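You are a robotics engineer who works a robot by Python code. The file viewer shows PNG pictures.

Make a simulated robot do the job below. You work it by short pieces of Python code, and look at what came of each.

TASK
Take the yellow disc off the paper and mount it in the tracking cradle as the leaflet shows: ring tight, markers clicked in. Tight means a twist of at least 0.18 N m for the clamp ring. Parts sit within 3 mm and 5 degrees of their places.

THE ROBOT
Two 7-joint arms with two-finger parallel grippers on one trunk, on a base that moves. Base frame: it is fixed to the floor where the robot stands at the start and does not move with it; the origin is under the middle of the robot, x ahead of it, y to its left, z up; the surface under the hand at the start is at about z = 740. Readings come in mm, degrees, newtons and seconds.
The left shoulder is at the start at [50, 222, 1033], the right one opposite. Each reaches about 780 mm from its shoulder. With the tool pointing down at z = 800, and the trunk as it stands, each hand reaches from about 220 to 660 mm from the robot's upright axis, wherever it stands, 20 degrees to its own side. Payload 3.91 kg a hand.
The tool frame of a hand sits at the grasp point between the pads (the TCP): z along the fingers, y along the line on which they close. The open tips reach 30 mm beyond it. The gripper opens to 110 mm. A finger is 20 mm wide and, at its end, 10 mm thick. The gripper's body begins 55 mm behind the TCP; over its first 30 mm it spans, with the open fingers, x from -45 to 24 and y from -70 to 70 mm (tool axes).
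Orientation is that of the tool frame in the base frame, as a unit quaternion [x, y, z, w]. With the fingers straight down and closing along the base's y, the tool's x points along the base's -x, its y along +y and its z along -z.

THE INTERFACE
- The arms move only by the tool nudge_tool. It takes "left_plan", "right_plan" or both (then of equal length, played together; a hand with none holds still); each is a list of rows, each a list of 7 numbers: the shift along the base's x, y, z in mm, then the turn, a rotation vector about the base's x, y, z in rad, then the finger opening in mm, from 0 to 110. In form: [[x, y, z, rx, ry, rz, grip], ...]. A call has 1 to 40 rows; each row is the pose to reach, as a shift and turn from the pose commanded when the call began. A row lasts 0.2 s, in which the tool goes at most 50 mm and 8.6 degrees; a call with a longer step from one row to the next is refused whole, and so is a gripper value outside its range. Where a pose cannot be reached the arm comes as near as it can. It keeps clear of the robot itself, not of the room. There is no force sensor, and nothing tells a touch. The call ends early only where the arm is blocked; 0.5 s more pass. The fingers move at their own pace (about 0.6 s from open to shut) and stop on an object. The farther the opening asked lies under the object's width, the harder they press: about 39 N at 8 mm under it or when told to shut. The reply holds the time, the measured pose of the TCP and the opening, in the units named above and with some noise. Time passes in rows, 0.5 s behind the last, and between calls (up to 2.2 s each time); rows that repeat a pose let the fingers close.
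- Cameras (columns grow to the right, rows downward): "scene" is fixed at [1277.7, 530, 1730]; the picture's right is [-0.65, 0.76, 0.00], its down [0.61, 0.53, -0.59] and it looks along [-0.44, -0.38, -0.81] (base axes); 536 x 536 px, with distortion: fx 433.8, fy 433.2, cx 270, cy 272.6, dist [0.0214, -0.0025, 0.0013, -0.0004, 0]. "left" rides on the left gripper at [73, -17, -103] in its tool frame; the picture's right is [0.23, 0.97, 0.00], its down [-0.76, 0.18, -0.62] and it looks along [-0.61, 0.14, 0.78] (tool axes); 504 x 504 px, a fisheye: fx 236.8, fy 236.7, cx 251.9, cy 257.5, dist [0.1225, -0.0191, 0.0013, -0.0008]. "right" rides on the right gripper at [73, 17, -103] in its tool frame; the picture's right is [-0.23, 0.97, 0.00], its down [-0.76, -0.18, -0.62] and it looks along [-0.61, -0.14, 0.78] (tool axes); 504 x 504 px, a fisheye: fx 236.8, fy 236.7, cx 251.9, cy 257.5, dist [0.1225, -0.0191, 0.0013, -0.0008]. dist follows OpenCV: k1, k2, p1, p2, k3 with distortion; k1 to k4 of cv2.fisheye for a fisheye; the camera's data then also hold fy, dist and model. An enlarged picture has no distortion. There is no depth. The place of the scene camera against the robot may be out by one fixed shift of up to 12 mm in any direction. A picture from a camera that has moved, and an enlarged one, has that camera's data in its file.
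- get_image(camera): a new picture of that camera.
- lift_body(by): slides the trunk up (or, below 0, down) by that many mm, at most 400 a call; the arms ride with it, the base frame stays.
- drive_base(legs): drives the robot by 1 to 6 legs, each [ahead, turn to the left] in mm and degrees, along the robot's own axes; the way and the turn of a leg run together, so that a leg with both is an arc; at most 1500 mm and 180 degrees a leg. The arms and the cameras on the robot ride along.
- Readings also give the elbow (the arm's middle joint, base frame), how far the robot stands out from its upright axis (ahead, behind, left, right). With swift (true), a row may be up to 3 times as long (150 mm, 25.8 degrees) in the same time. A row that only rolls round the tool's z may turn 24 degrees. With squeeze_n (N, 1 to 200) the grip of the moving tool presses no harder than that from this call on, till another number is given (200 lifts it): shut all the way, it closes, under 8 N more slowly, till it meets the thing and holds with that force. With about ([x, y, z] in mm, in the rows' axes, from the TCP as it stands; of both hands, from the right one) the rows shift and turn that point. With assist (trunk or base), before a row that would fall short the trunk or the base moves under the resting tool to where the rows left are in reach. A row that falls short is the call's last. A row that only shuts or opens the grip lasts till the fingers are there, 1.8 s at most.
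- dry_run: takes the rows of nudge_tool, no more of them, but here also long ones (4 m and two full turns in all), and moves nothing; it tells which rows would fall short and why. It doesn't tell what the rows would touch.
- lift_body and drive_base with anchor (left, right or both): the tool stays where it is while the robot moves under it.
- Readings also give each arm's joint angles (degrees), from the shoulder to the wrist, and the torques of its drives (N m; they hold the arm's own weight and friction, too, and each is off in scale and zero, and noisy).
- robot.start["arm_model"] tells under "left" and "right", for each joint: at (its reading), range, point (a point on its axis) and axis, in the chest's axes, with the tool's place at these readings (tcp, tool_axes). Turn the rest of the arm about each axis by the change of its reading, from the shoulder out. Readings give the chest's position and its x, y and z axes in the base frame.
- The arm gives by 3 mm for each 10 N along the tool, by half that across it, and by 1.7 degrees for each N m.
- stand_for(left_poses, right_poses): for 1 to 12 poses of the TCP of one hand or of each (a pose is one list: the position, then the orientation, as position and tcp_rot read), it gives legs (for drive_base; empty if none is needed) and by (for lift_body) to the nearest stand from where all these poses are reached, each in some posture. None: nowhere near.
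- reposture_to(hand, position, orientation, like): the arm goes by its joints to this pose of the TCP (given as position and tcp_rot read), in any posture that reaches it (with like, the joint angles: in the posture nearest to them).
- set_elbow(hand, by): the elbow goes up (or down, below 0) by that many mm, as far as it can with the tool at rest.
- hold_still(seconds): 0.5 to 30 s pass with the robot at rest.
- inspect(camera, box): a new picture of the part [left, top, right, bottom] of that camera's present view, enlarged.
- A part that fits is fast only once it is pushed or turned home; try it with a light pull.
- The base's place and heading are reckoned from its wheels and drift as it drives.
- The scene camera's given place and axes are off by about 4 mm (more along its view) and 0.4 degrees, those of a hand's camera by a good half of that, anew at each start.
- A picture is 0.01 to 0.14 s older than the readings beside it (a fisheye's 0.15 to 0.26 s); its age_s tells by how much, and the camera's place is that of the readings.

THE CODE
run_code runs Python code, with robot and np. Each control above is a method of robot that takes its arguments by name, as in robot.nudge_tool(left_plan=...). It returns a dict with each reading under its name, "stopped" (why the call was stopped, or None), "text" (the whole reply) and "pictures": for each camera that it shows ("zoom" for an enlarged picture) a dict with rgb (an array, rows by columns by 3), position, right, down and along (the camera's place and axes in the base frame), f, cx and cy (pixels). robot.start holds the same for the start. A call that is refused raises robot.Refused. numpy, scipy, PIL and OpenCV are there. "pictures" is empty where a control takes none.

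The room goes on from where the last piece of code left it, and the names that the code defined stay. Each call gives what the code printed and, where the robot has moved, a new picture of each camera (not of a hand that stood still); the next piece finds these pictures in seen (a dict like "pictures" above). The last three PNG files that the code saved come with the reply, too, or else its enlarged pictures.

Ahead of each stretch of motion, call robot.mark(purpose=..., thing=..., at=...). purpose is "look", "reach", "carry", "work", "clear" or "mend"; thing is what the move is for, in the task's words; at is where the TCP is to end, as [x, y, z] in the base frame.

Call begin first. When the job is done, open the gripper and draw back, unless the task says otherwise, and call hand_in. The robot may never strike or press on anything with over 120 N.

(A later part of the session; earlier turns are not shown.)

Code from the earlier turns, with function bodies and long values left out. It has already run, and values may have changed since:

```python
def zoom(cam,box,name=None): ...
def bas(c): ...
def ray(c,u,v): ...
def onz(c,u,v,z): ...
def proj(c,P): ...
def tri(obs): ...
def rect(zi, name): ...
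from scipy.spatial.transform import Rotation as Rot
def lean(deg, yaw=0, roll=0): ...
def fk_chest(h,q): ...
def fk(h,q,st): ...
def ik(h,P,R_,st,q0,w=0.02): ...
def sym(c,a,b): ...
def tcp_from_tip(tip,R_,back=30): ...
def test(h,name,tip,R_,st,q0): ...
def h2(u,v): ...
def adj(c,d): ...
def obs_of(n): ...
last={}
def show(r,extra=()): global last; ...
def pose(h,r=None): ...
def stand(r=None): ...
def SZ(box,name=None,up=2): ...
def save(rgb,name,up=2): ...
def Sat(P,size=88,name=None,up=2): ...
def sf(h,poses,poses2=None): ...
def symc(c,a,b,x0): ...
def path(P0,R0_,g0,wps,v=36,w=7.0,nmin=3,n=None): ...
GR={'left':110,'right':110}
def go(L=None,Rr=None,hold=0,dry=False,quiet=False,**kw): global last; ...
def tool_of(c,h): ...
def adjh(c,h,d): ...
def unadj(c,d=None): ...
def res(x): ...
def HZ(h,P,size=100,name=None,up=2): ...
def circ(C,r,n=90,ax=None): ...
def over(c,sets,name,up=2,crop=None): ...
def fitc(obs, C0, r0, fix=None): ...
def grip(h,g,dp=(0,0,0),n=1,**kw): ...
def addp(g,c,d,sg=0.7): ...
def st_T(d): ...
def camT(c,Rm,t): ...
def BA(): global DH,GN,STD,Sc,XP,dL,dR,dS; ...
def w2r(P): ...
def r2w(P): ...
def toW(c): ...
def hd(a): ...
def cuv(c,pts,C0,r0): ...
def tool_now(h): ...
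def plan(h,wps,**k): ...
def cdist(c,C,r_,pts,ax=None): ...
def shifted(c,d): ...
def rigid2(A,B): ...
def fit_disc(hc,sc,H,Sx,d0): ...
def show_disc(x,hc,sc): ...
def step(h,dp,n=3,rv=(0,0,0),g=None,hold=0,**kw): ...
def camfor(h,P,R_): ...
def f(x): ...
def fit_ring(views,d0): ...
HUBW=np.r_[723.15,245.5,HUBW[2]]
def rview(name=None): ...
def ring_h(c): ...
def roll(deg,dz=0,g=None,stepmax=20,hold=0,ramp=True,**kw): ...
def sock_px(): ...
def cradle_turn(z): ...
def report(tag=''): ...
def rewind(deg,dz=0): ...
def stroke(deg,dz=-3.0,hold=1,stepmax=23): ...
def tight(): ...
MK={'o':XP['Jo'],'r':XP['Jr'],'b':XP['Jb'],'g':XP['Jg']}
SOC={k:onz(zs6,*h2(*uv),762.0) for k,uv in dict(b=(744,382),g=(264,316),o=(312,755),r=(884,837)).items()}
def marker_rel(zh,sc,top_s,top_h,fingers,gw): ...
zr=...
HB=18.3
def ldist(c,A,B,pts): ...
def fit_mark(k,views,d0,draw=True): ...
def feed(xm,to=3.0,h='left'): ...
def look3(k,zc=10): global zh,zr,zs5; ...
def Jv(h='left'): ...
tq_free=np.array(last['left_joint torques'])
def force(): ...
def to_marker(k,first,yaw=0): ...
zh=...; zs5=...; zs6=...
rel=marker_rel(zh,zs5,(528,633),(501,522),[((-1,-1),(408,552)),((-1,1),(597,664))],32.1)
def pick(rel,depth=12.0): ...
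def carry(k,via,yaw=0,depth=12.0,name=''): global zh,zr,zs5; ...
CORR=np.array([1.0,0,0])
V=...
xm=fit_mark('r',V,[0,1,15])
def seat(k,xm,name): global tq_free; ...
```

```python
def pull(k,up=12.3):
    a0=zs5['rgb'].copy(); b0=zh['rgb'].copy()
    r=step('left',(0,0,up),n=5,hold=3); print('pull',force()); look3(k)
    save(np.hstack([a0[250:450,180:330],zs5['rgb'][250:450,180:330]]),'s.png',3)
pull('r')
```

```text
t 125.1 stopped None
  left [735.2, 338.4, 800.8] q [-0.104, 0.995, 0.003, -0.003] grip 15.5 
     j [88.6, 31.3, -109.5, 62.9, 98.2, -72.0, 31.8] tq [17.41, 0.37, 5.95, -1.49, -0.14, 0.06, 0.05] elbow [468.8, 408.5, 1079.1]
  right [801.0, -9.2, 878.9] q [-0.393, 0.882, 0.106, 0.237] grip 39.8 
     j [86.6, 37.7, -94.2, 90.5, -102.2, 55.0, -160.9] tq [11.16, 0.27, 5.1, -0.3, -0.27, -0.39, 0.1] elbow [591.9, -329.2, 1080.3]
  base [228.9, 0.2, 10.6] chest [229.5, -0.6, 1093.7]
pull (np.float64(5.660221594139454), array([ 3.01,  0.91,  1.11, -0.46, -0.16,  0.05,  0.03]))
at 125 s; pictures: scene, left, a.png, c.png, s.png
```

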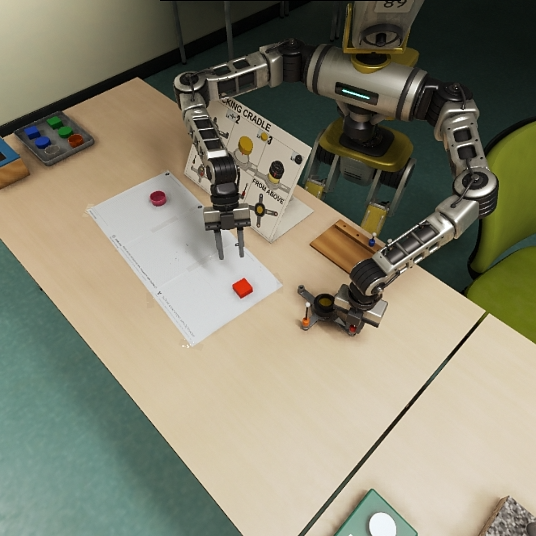

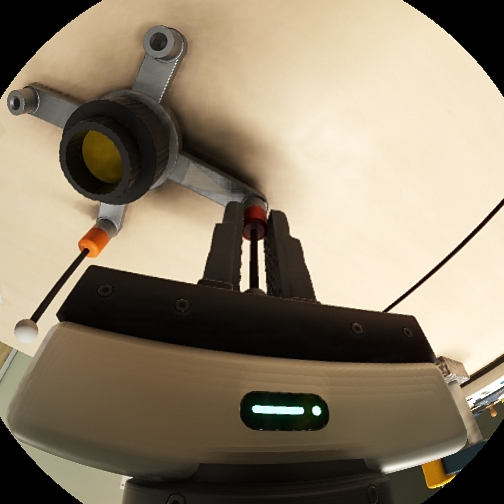

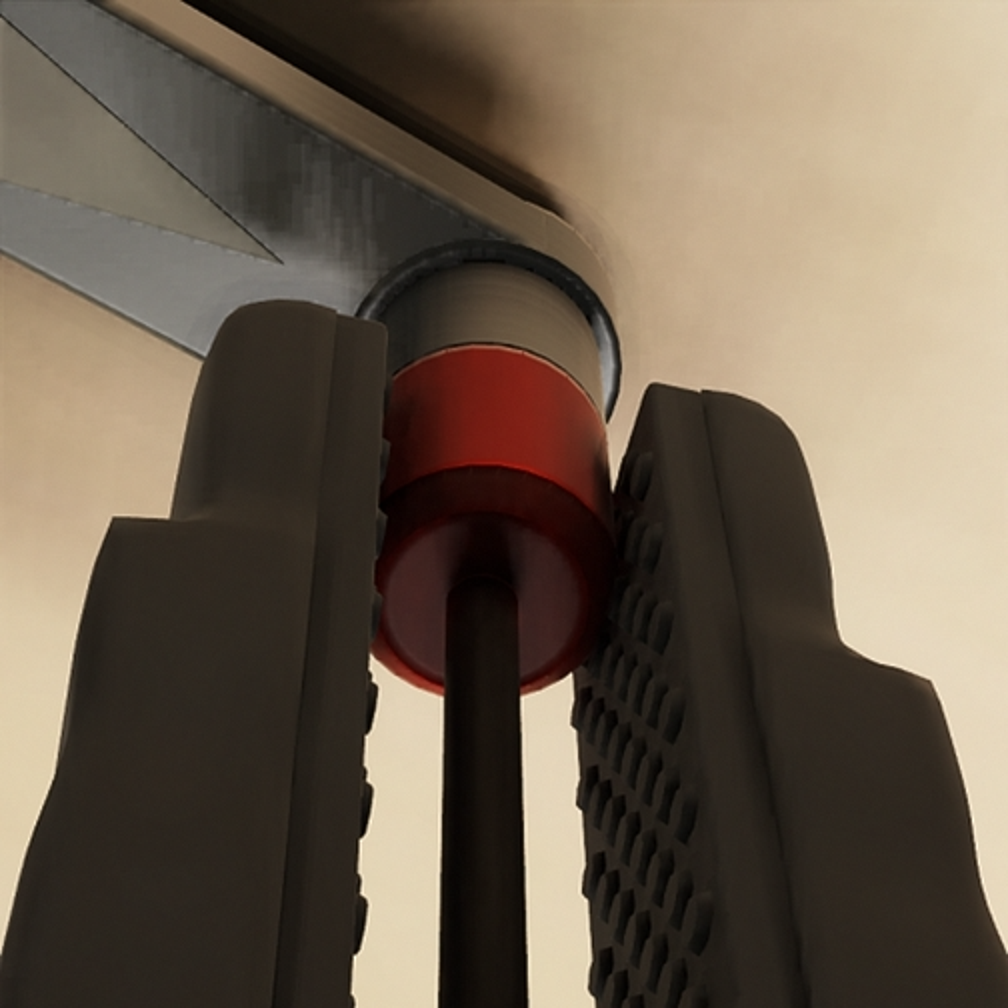

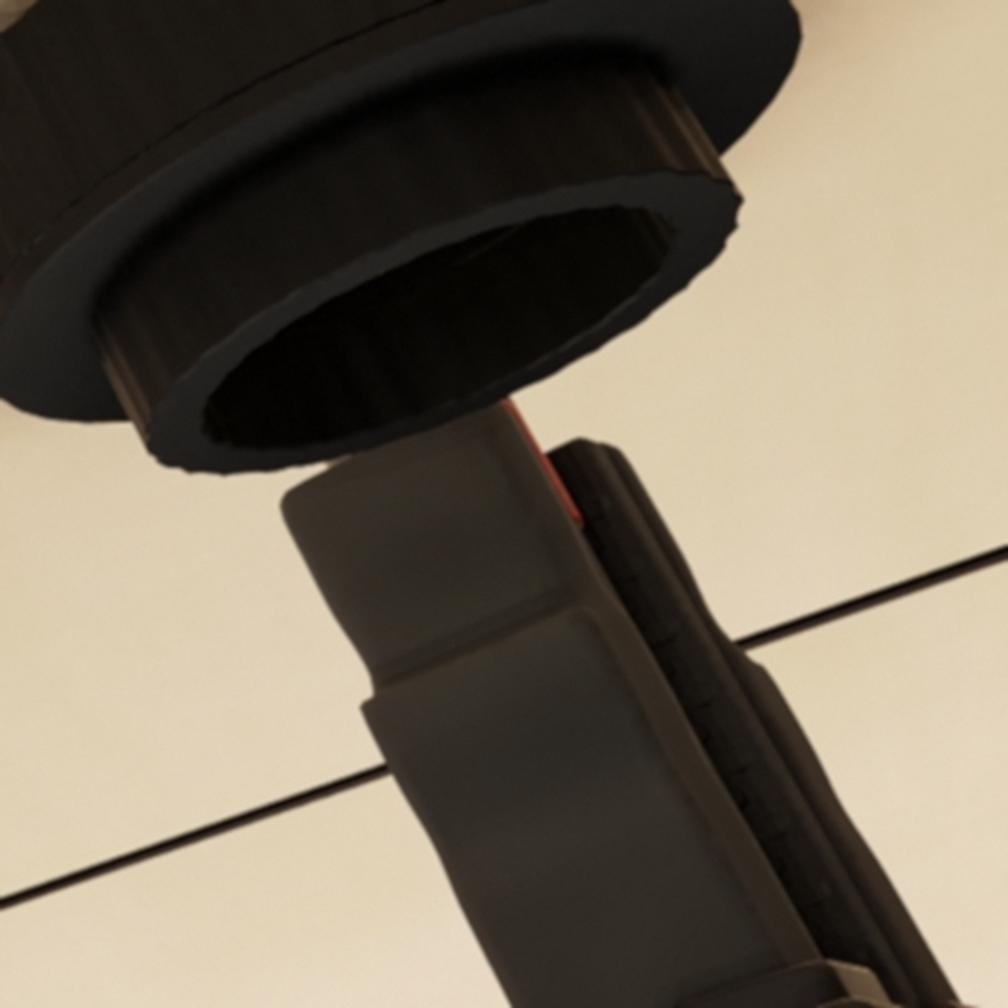

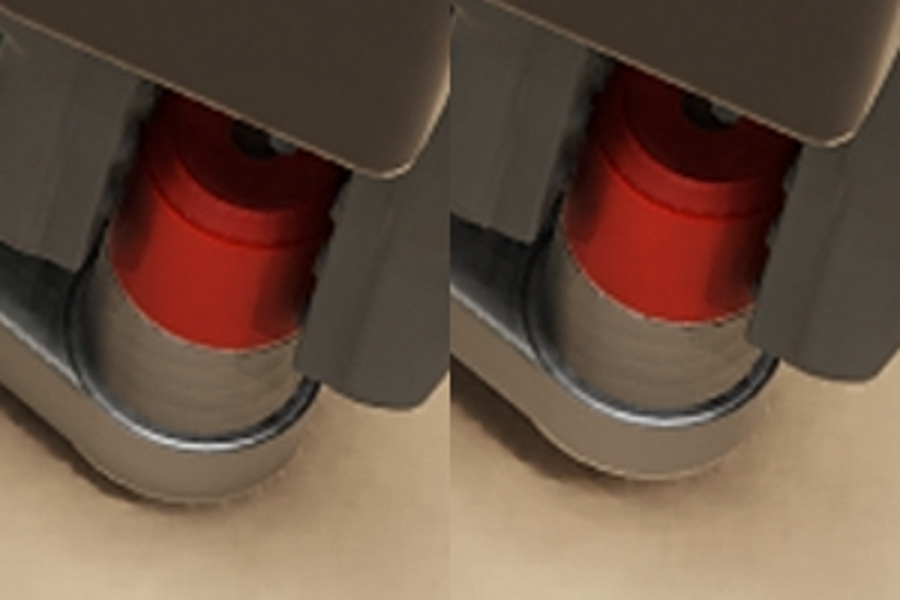

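```python
def next_marker(k,prev,name,first):
    global zh,zs5,zs6
    L,ok,pre=to_marker(k,first); print(np.round(np.array(L)[:,:3]+tool_now('left')[0]).tolist())
    if not ok: return
    robot.mark(purpose='clear',thing=prev,at=(tool_now('left')[0]+[-50,-10,55]).tolist())
    go(L[:3],quiet=True)
    robot.mark(purpose='reach',thing=name,at=(pre-[0,0,26]).tolist())
    go([[float(a) for a in np.array(r_)-[0,0,-4.5,0,0,0,0]] for r_ in L[3:]],hold=2)
    zh=HZ('left',MK[k],150,'a.png'); zs5=Sat(MK[k]+[0,0,20],56,'c.png'); zs6=Sat(HUBW+[0,0,15],96,'s.png')
next_marker('g','red marker','green marker',lambda R1:[(np.array([-12,-2.5,22]),R1),(np.array([-62,-13,55]),lean(0,10))])
```

```text
DRY every row is in reach
14
[[735.0, 337.0, 799.0], [735.0, 337.0, 797.0], [735.0, 337.0, 797.0], [731.0, 336.0, 808.0], [718.0, 334.0, 826.0], [690.0, 328.0, 848.0], [659.0, 319.0, 855.0], [628.0, 303.0, 859.0], [595.0, 285.0, 861.0], [563.0, 273.0, 863.0], [532.0, 271.0, 859.0], [501.0, 271.0, 840.0], [482.0, 271.0, 828.0], [472.0, 271.0, 821.0]]
t 128.9 stopped None
  left [469.4, 272.8, 823.1] q [0.002, 1.0, -0.001, 0.002] grip 32.3 
     j [98.6, 64.8, -119.3, 137.8, 76.2, -72.7, 63.4] tq [7.53, -1.85, 4.27, 0.41, 0.12, 0.0, -0.04] elbow [328.9, 512.0, 1099.8]
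  right [800.7, -9.3, 878.9] q [-0.393, 0.882, 0.106, 0.237] grip 39.8 
     j [86.5, 37.7, -93.7, 90.6, -102.1, 55.5, -161.0] tq [11.34, 0.16, 5.23, -0.33, -0.3, -0.38, 0.08] elbow [591.0, -328.0, 1075.4]
  base [228.9, 0.2, 10.6] chest [229.2, -1.9, 1090.5]
at 129 s; pictures: scene, left, a.png, c.png, s.png
```

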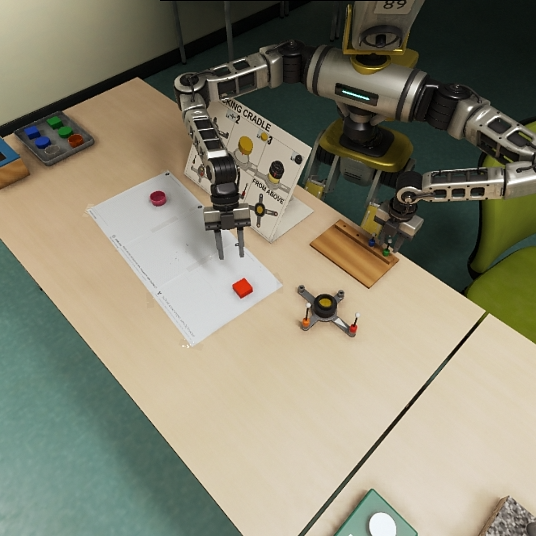

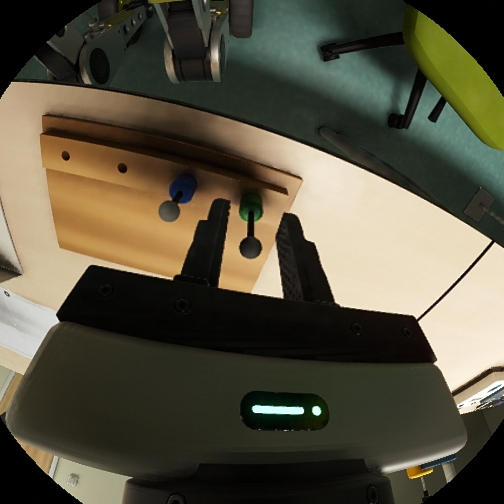

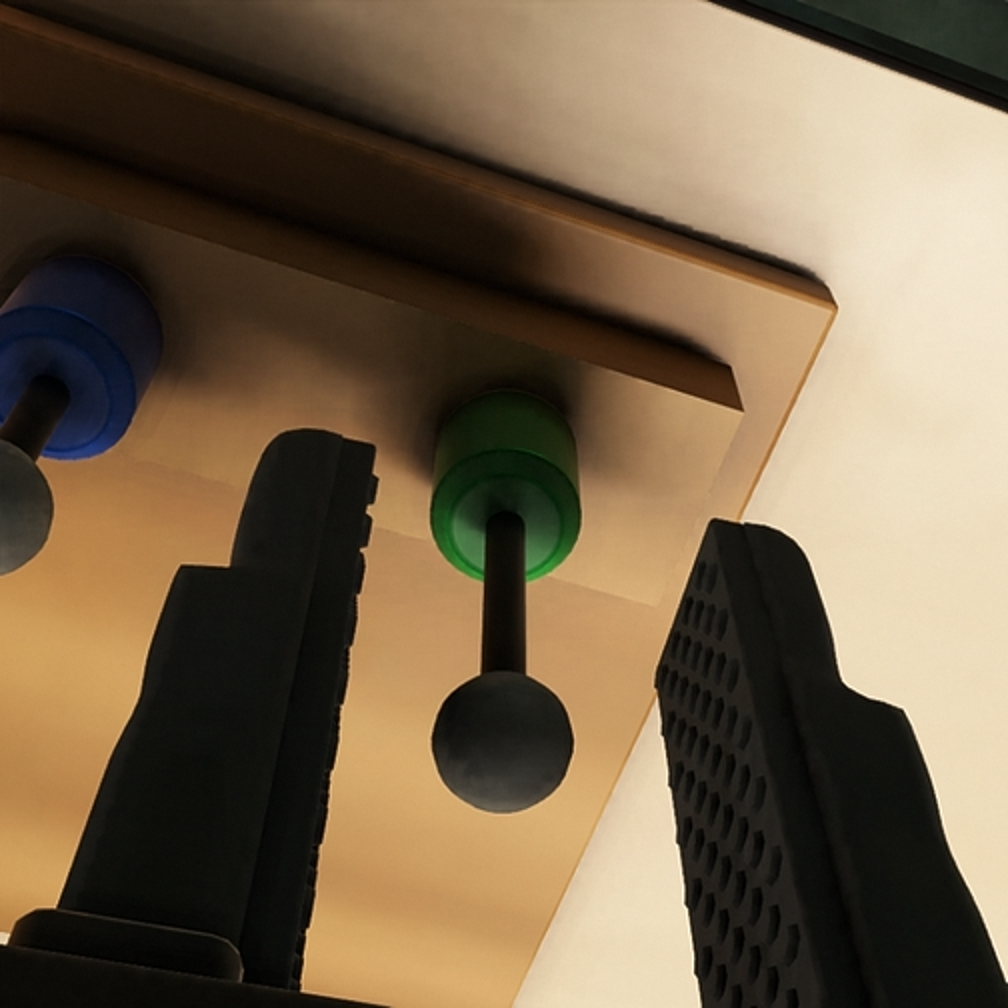

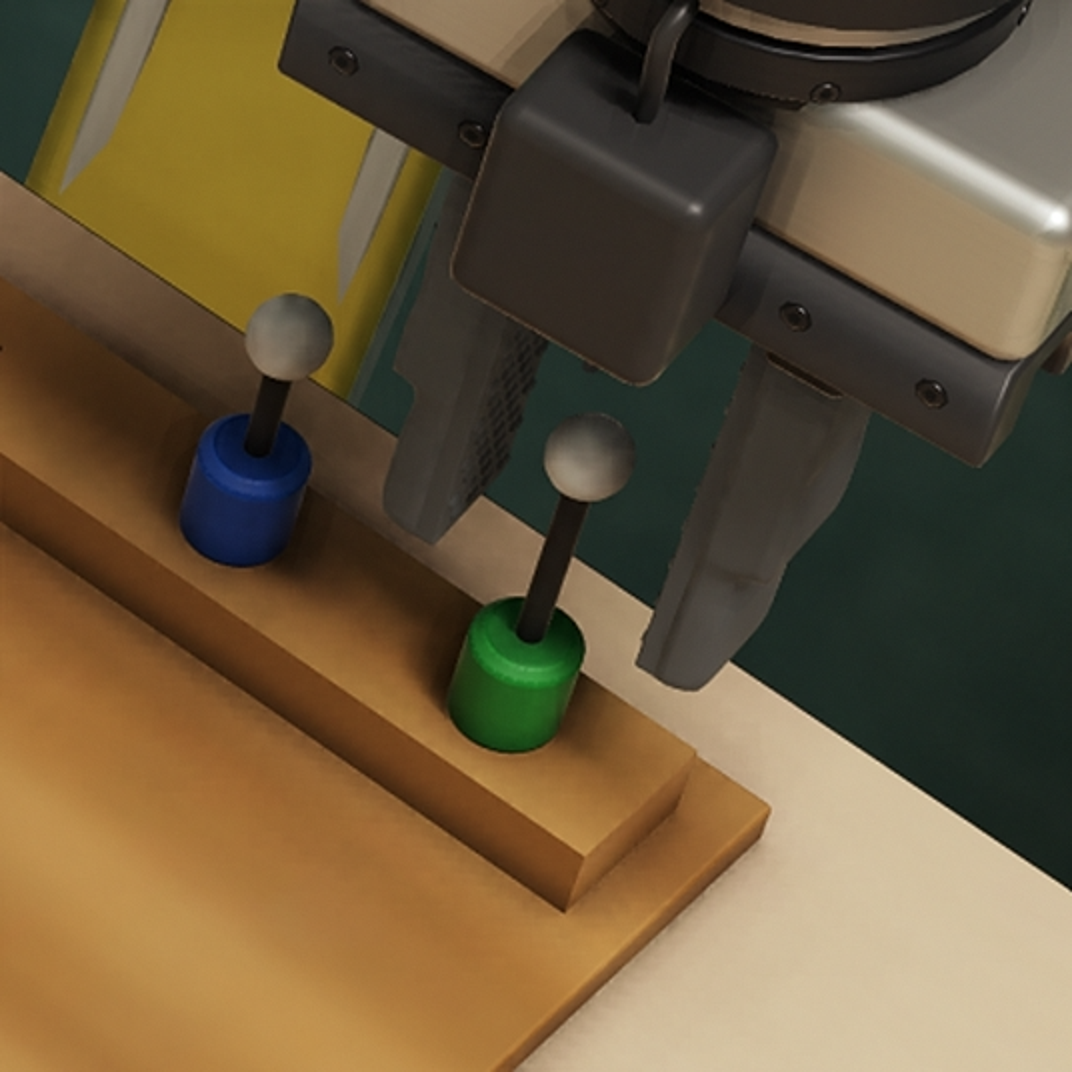

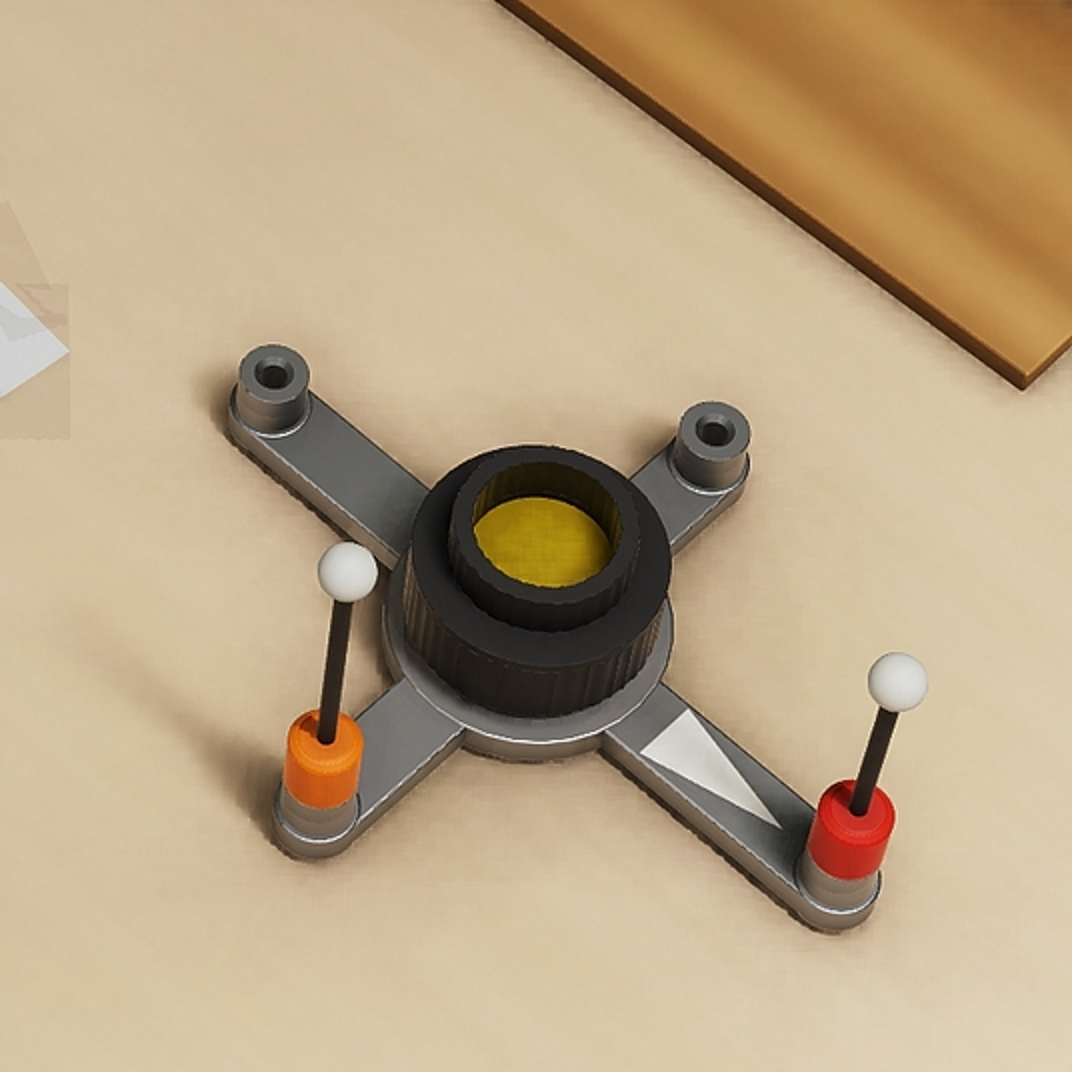

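```python
rel=marker_rel(zh,zs5,(531,633),(505,527),[((-1,-1),(433,545)),((-1,1),(637,664))],32.1)
CORR=np.array([0.5,-0.7,0.5])
if np.hypot(*rel[:2])<5 and -19<rel[2]<-9:
    r=pick(rel)
    if 14<r['left_grip_width']<17: carry('g',[620,205,850],yaw=-8,name='green marker')
```

```text
J [469.96 272.35 780.  ] hand shift [-0.24  1.41  1.34] res [ 0.01  0.05  0.68  0.09 -0.79 -0.05] J from tip [  3.03  -1.36 -14.17]
t 131.2 stopped None
  left [473.6, 270.9, 796.5] q [0.002, 1.0, -0.001, 0.001] grip 15.5 
     j [94.5, 61.9, -121.4, 134.7, 71.5, -69.1, 64.8] tq [7.44, -1.09, 4.11, 0.96, 0.02, 0.03, -0.01] elbow [341.8, 505.1, 1095.7]
  right [800.7, -9.3, 878.9] q [-0.393, 0.882, 0.106, 0.237] grip 39.8 
     j [86.3, 37.7, -93.8, 90.5, -102.3, 55.2, -161.0] tq [11.43, 0.46, 5.04, -0.23, -0.28, -0.37, 0.08] elbow [588.9, -330.5, 1074.9]
  base [228.9, 0.2, 10.6] chest [228.5, -0.9, 1093.4]
DRY every row is in reach
13 [717.56 160.45 814.8 ]
t 134.5 stopped None
  left [717.1, 161.2, 813.9] q [0.068, 0.998, -0.001, 0.0] grip 15.5 
     j [90.6, 16.4, -108.5, 73.6, 95.9, -72.5, 37.8] tq [13.96, 0.08, 5.25, -0.72, 0.04, 0.0, 0.01] elbow [511.9, 344.5, 1087.8]
  right [800.8, -9.2, 879.1] q [-0.393, 0.882, 0.106, 0.237] grip 39.8 
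     j [86.3, 37.7, -93.8, 90.6, -102.3, 55.2, -161.0] tq [11.17, 0.38, 4.89, -0.43, -0.26, -0.36, 0.07] elbow [588.9, -330.5, 1074.9]
  base [228.9, 0.2, 10.6] chest [228.6, -0.9, 1093.0]
at 135 s; pictures: scene, left, a.png, s.png, c.png
```

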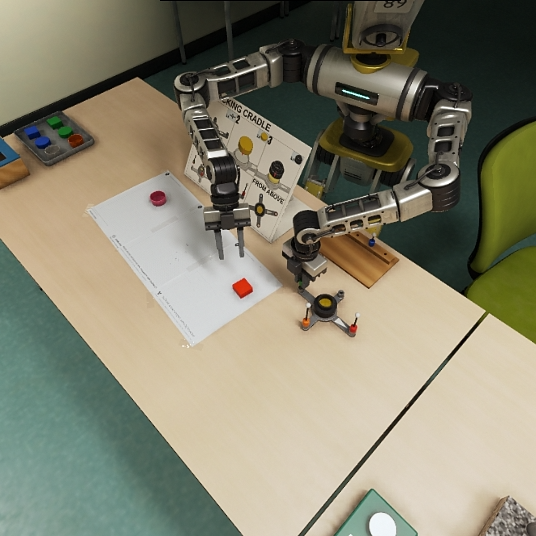

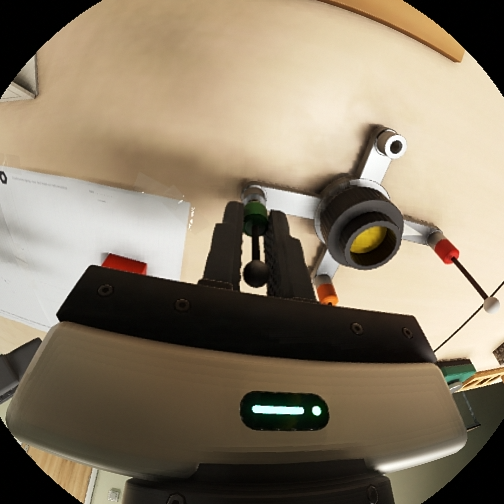

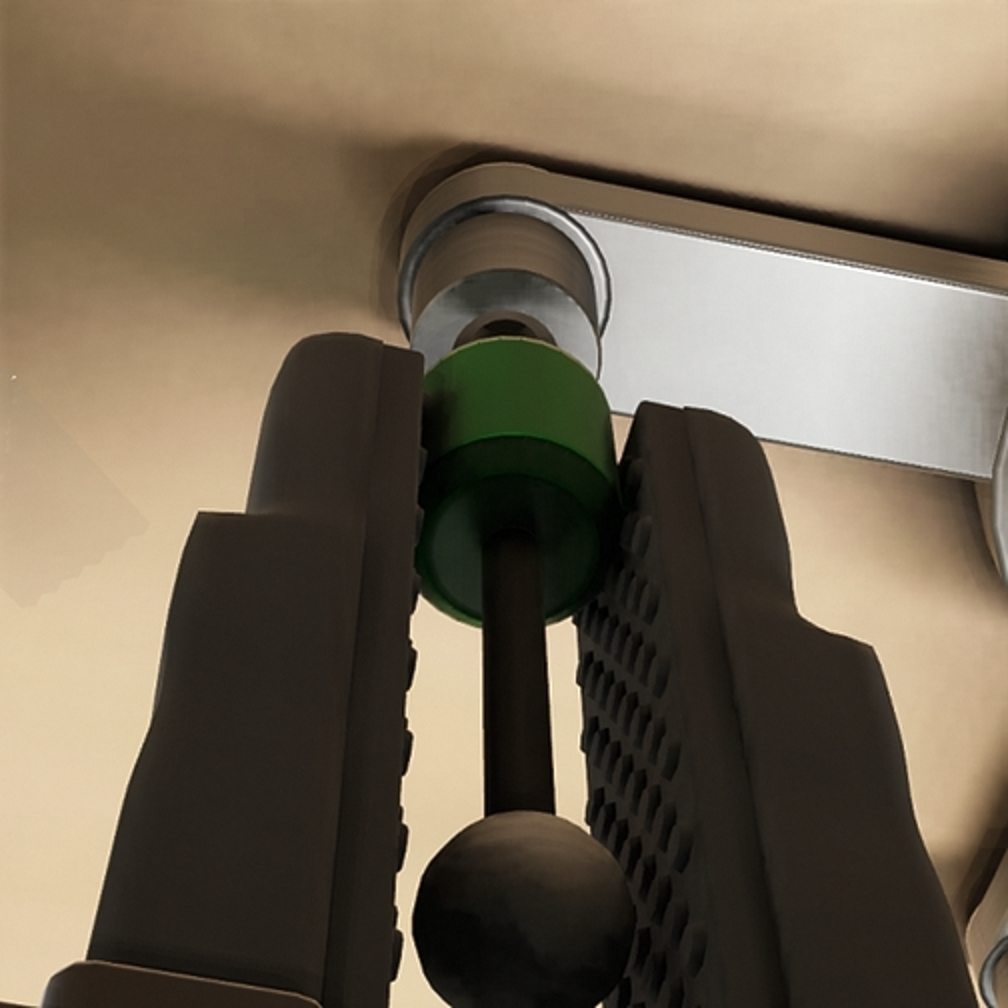

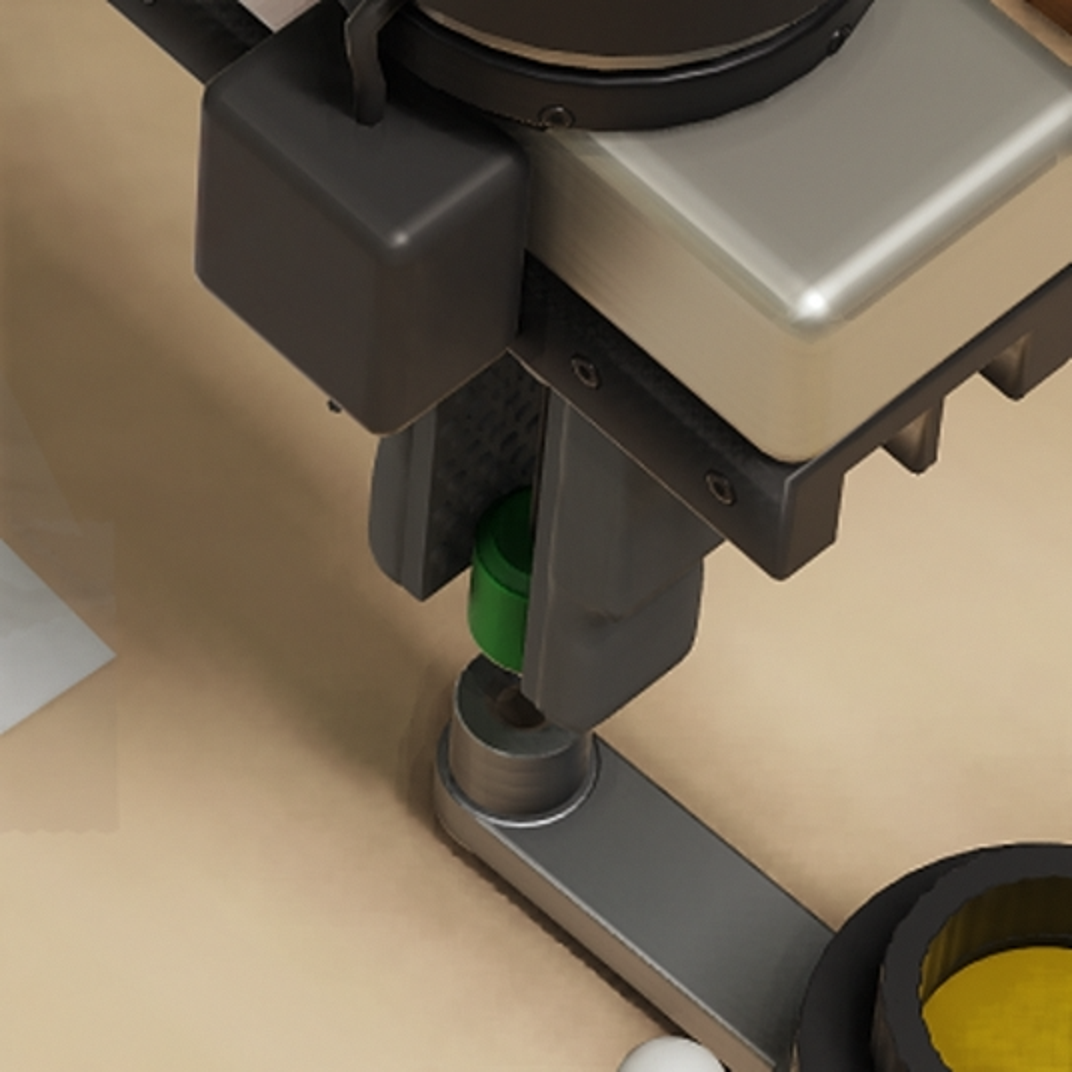

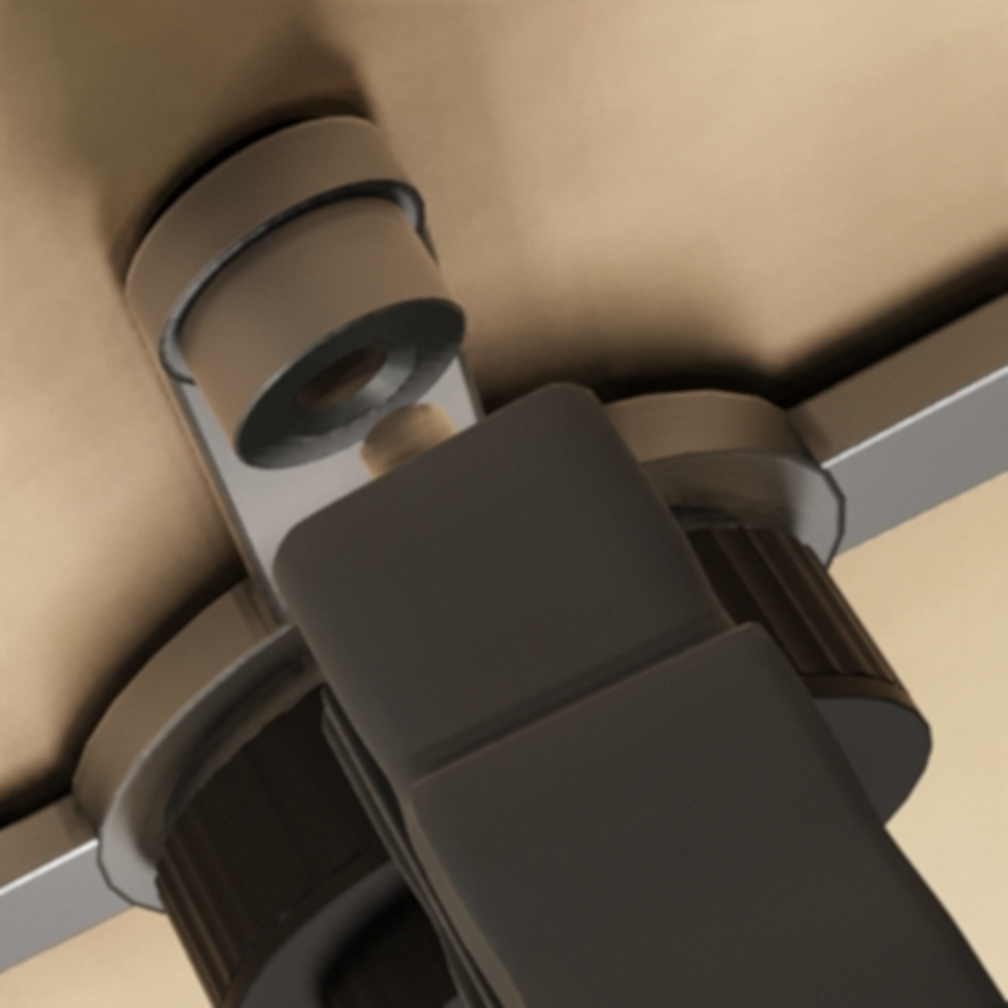

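```python
import inspect as _ins
xm=fit_mark('g',[(zs5,dict(st=[(453,700),(470,738),(520,757),(565,744)],bb=[(469,612),(485,653),(515,671)])),
 (zh,dict(st=[(411,345),(440,294),(506,269),(570,293),(601,355)],ch=[(505,311),(460,338),(551,338)],bb=[(513,336),(450,353),(575,358),(611,412)],J=(513,548),ball=(524,917),ax=[(517,700),(520,805)])),
 (zr,dict(st=[(236,445),(270,468),(465,322),(430,298),(330,333),(380,430)],sc=(351,383),ax=[(402,430),(411,448)]))],[0,0,15])
print(xm)
```

```text
socket [715.87 162.11] body bottom from socket [-1.56  0.08 16.04] peg tip [-1.29  0.09  7.04] tilt [-1.75 -0.08] shifts [ 1.93 -0.27 -2.24  0.83  4.02 -2.81] rms 0.73
[715.87 162.11  -1.56   0.08  16.04  -1.75  -0.08   1.93  -0.27  -2.24
   0.83   4.02  -2.81]
at 135 s; pictures: s.png, a.png, c.png
```

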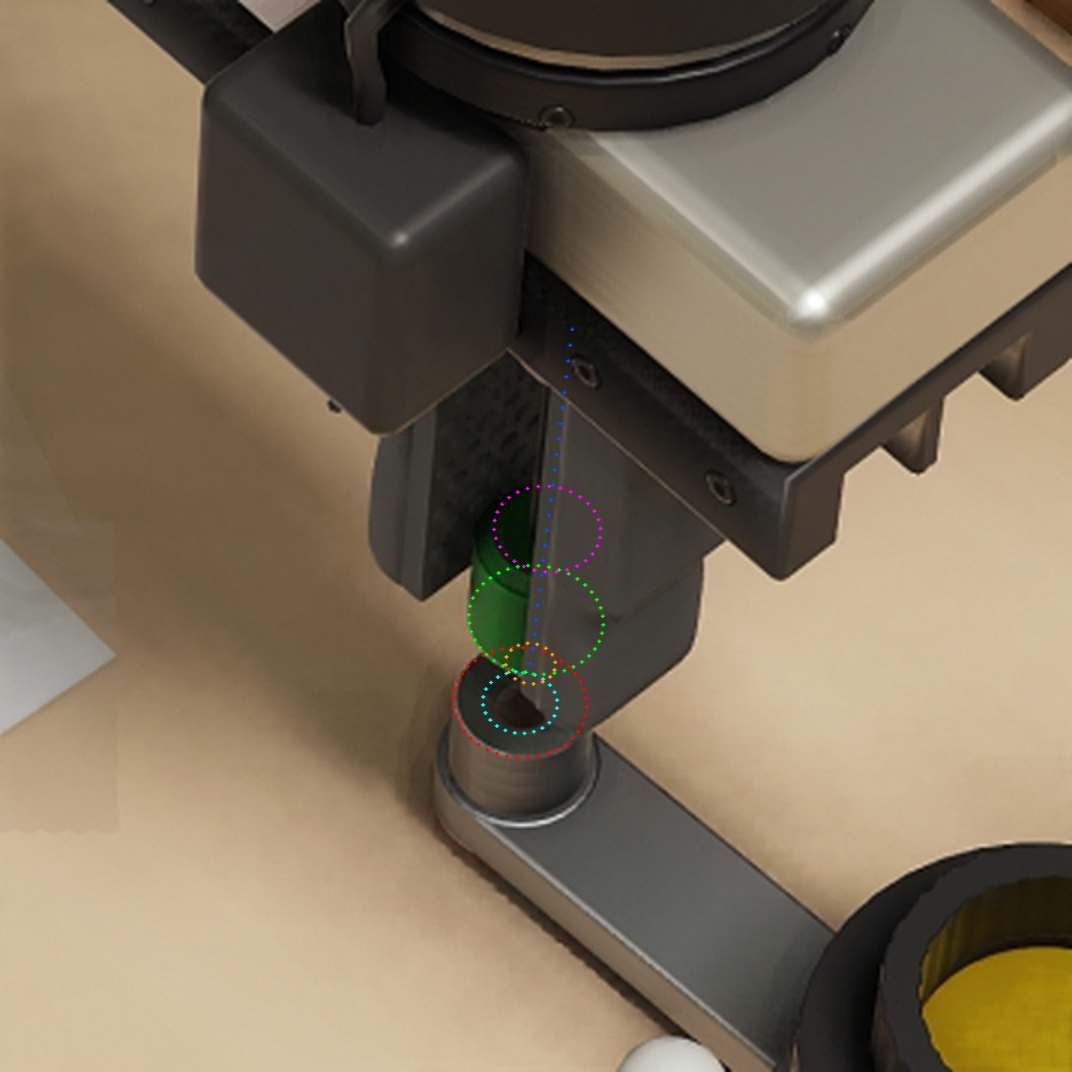

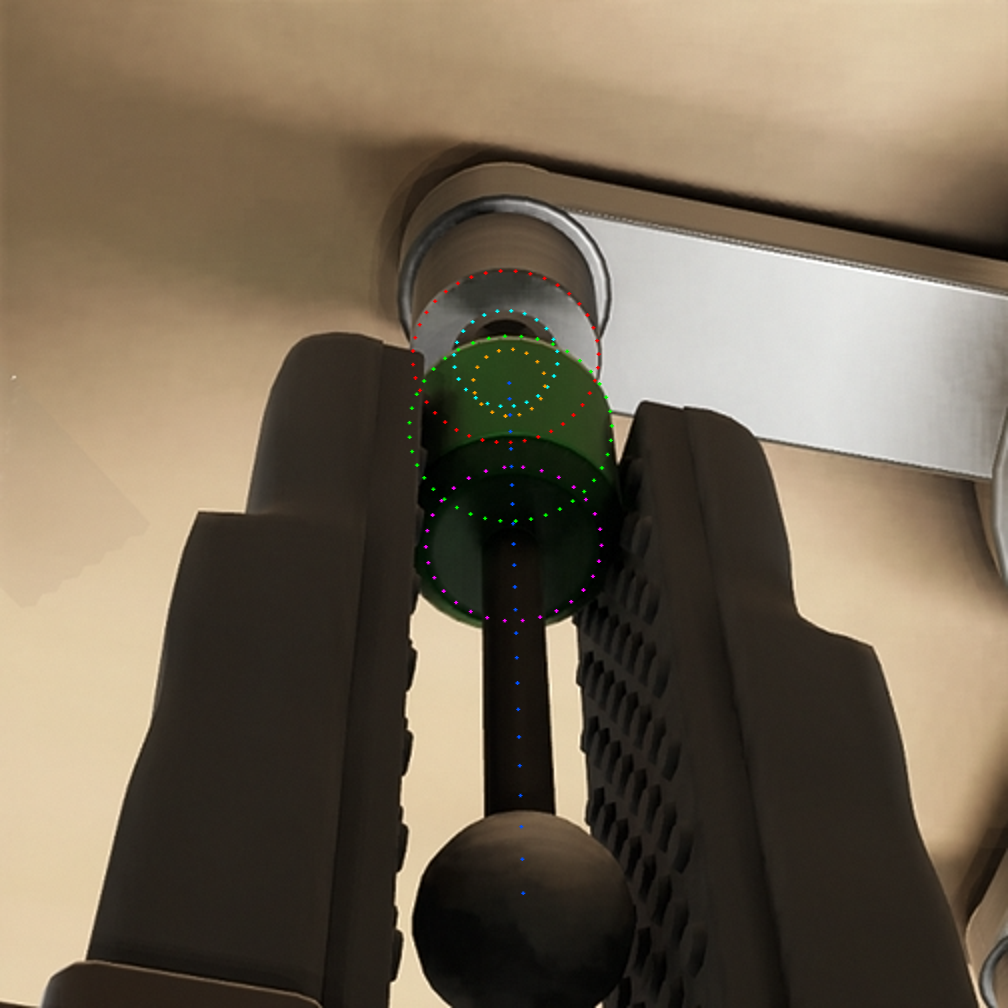

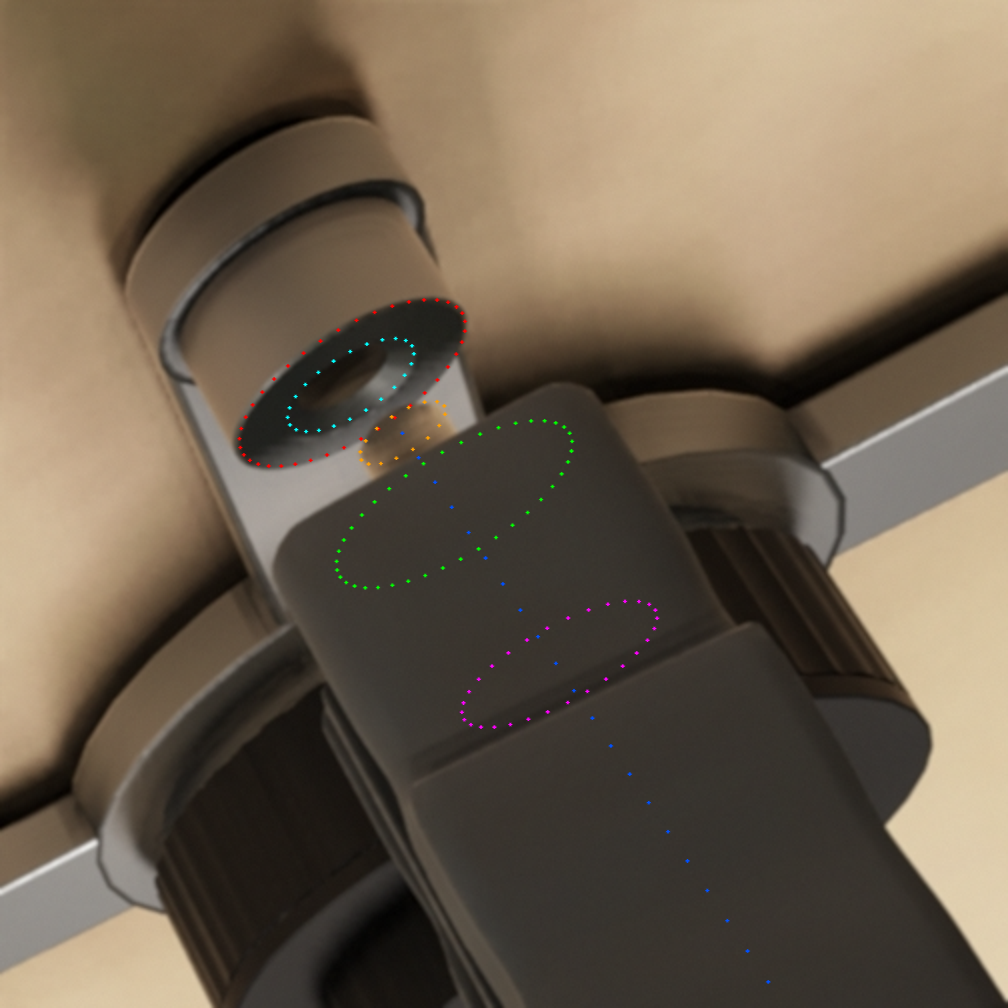

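```python
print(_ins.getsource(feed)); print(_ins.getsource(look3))
seat('g',xm,'green marker')
```

```text
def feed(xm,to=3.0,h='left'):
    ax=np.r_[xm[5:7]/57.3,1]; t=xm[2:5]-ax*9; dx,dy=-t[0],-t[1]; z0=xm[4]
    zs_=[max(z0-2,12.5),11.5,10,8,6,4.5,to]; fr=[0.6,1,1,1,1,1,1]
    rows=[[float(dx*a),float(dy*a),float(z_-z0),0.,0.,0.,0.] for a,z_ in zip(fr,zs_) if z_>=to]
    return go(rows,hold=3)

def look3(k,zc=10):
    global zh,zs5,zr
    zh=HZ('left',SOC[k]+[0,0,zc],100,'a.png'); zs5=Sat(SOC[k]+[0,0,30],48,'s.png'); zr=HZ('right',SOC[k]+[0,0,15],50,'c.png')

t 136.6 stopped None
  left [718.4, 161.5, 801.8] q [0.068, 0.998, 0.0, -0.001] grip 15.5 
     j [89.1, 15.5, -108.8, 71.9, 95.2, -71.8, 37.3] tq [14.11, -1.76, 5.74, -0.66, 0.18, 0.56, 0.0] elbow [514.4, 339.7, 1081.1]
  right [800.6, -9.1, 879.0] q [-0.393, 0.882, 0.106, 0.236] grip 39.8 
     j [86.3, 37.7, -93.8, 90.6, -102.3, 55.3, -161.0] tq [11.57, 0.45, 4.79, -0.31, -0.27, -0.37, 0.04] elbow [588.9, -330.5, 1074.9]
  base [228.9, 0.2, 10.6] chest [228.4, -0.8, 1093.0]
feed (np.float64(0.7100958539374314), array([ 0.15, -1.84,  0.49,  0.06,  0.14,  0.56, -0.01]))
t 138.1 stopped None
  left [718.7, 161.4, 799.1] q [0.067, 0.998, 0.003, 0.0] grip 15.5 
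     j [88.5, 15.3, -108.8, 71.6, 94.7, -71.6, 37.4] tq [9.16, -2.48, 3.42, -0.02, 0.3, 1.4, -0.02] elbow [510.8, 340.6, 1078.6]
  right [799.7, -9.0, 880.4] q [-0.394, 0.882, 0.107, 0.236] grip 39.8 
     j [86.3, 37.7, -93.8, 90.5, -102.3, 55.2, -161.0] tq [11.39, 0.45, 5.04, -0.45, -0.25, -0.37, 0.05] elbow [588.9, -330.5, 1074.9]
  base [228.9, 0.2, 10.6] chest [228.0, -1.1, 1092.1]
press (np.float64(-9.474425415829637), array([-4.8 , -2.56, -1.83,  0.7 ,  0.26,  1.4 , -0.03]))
at 138 s; pictures: scene, left, a.png, s.png, c.png
```

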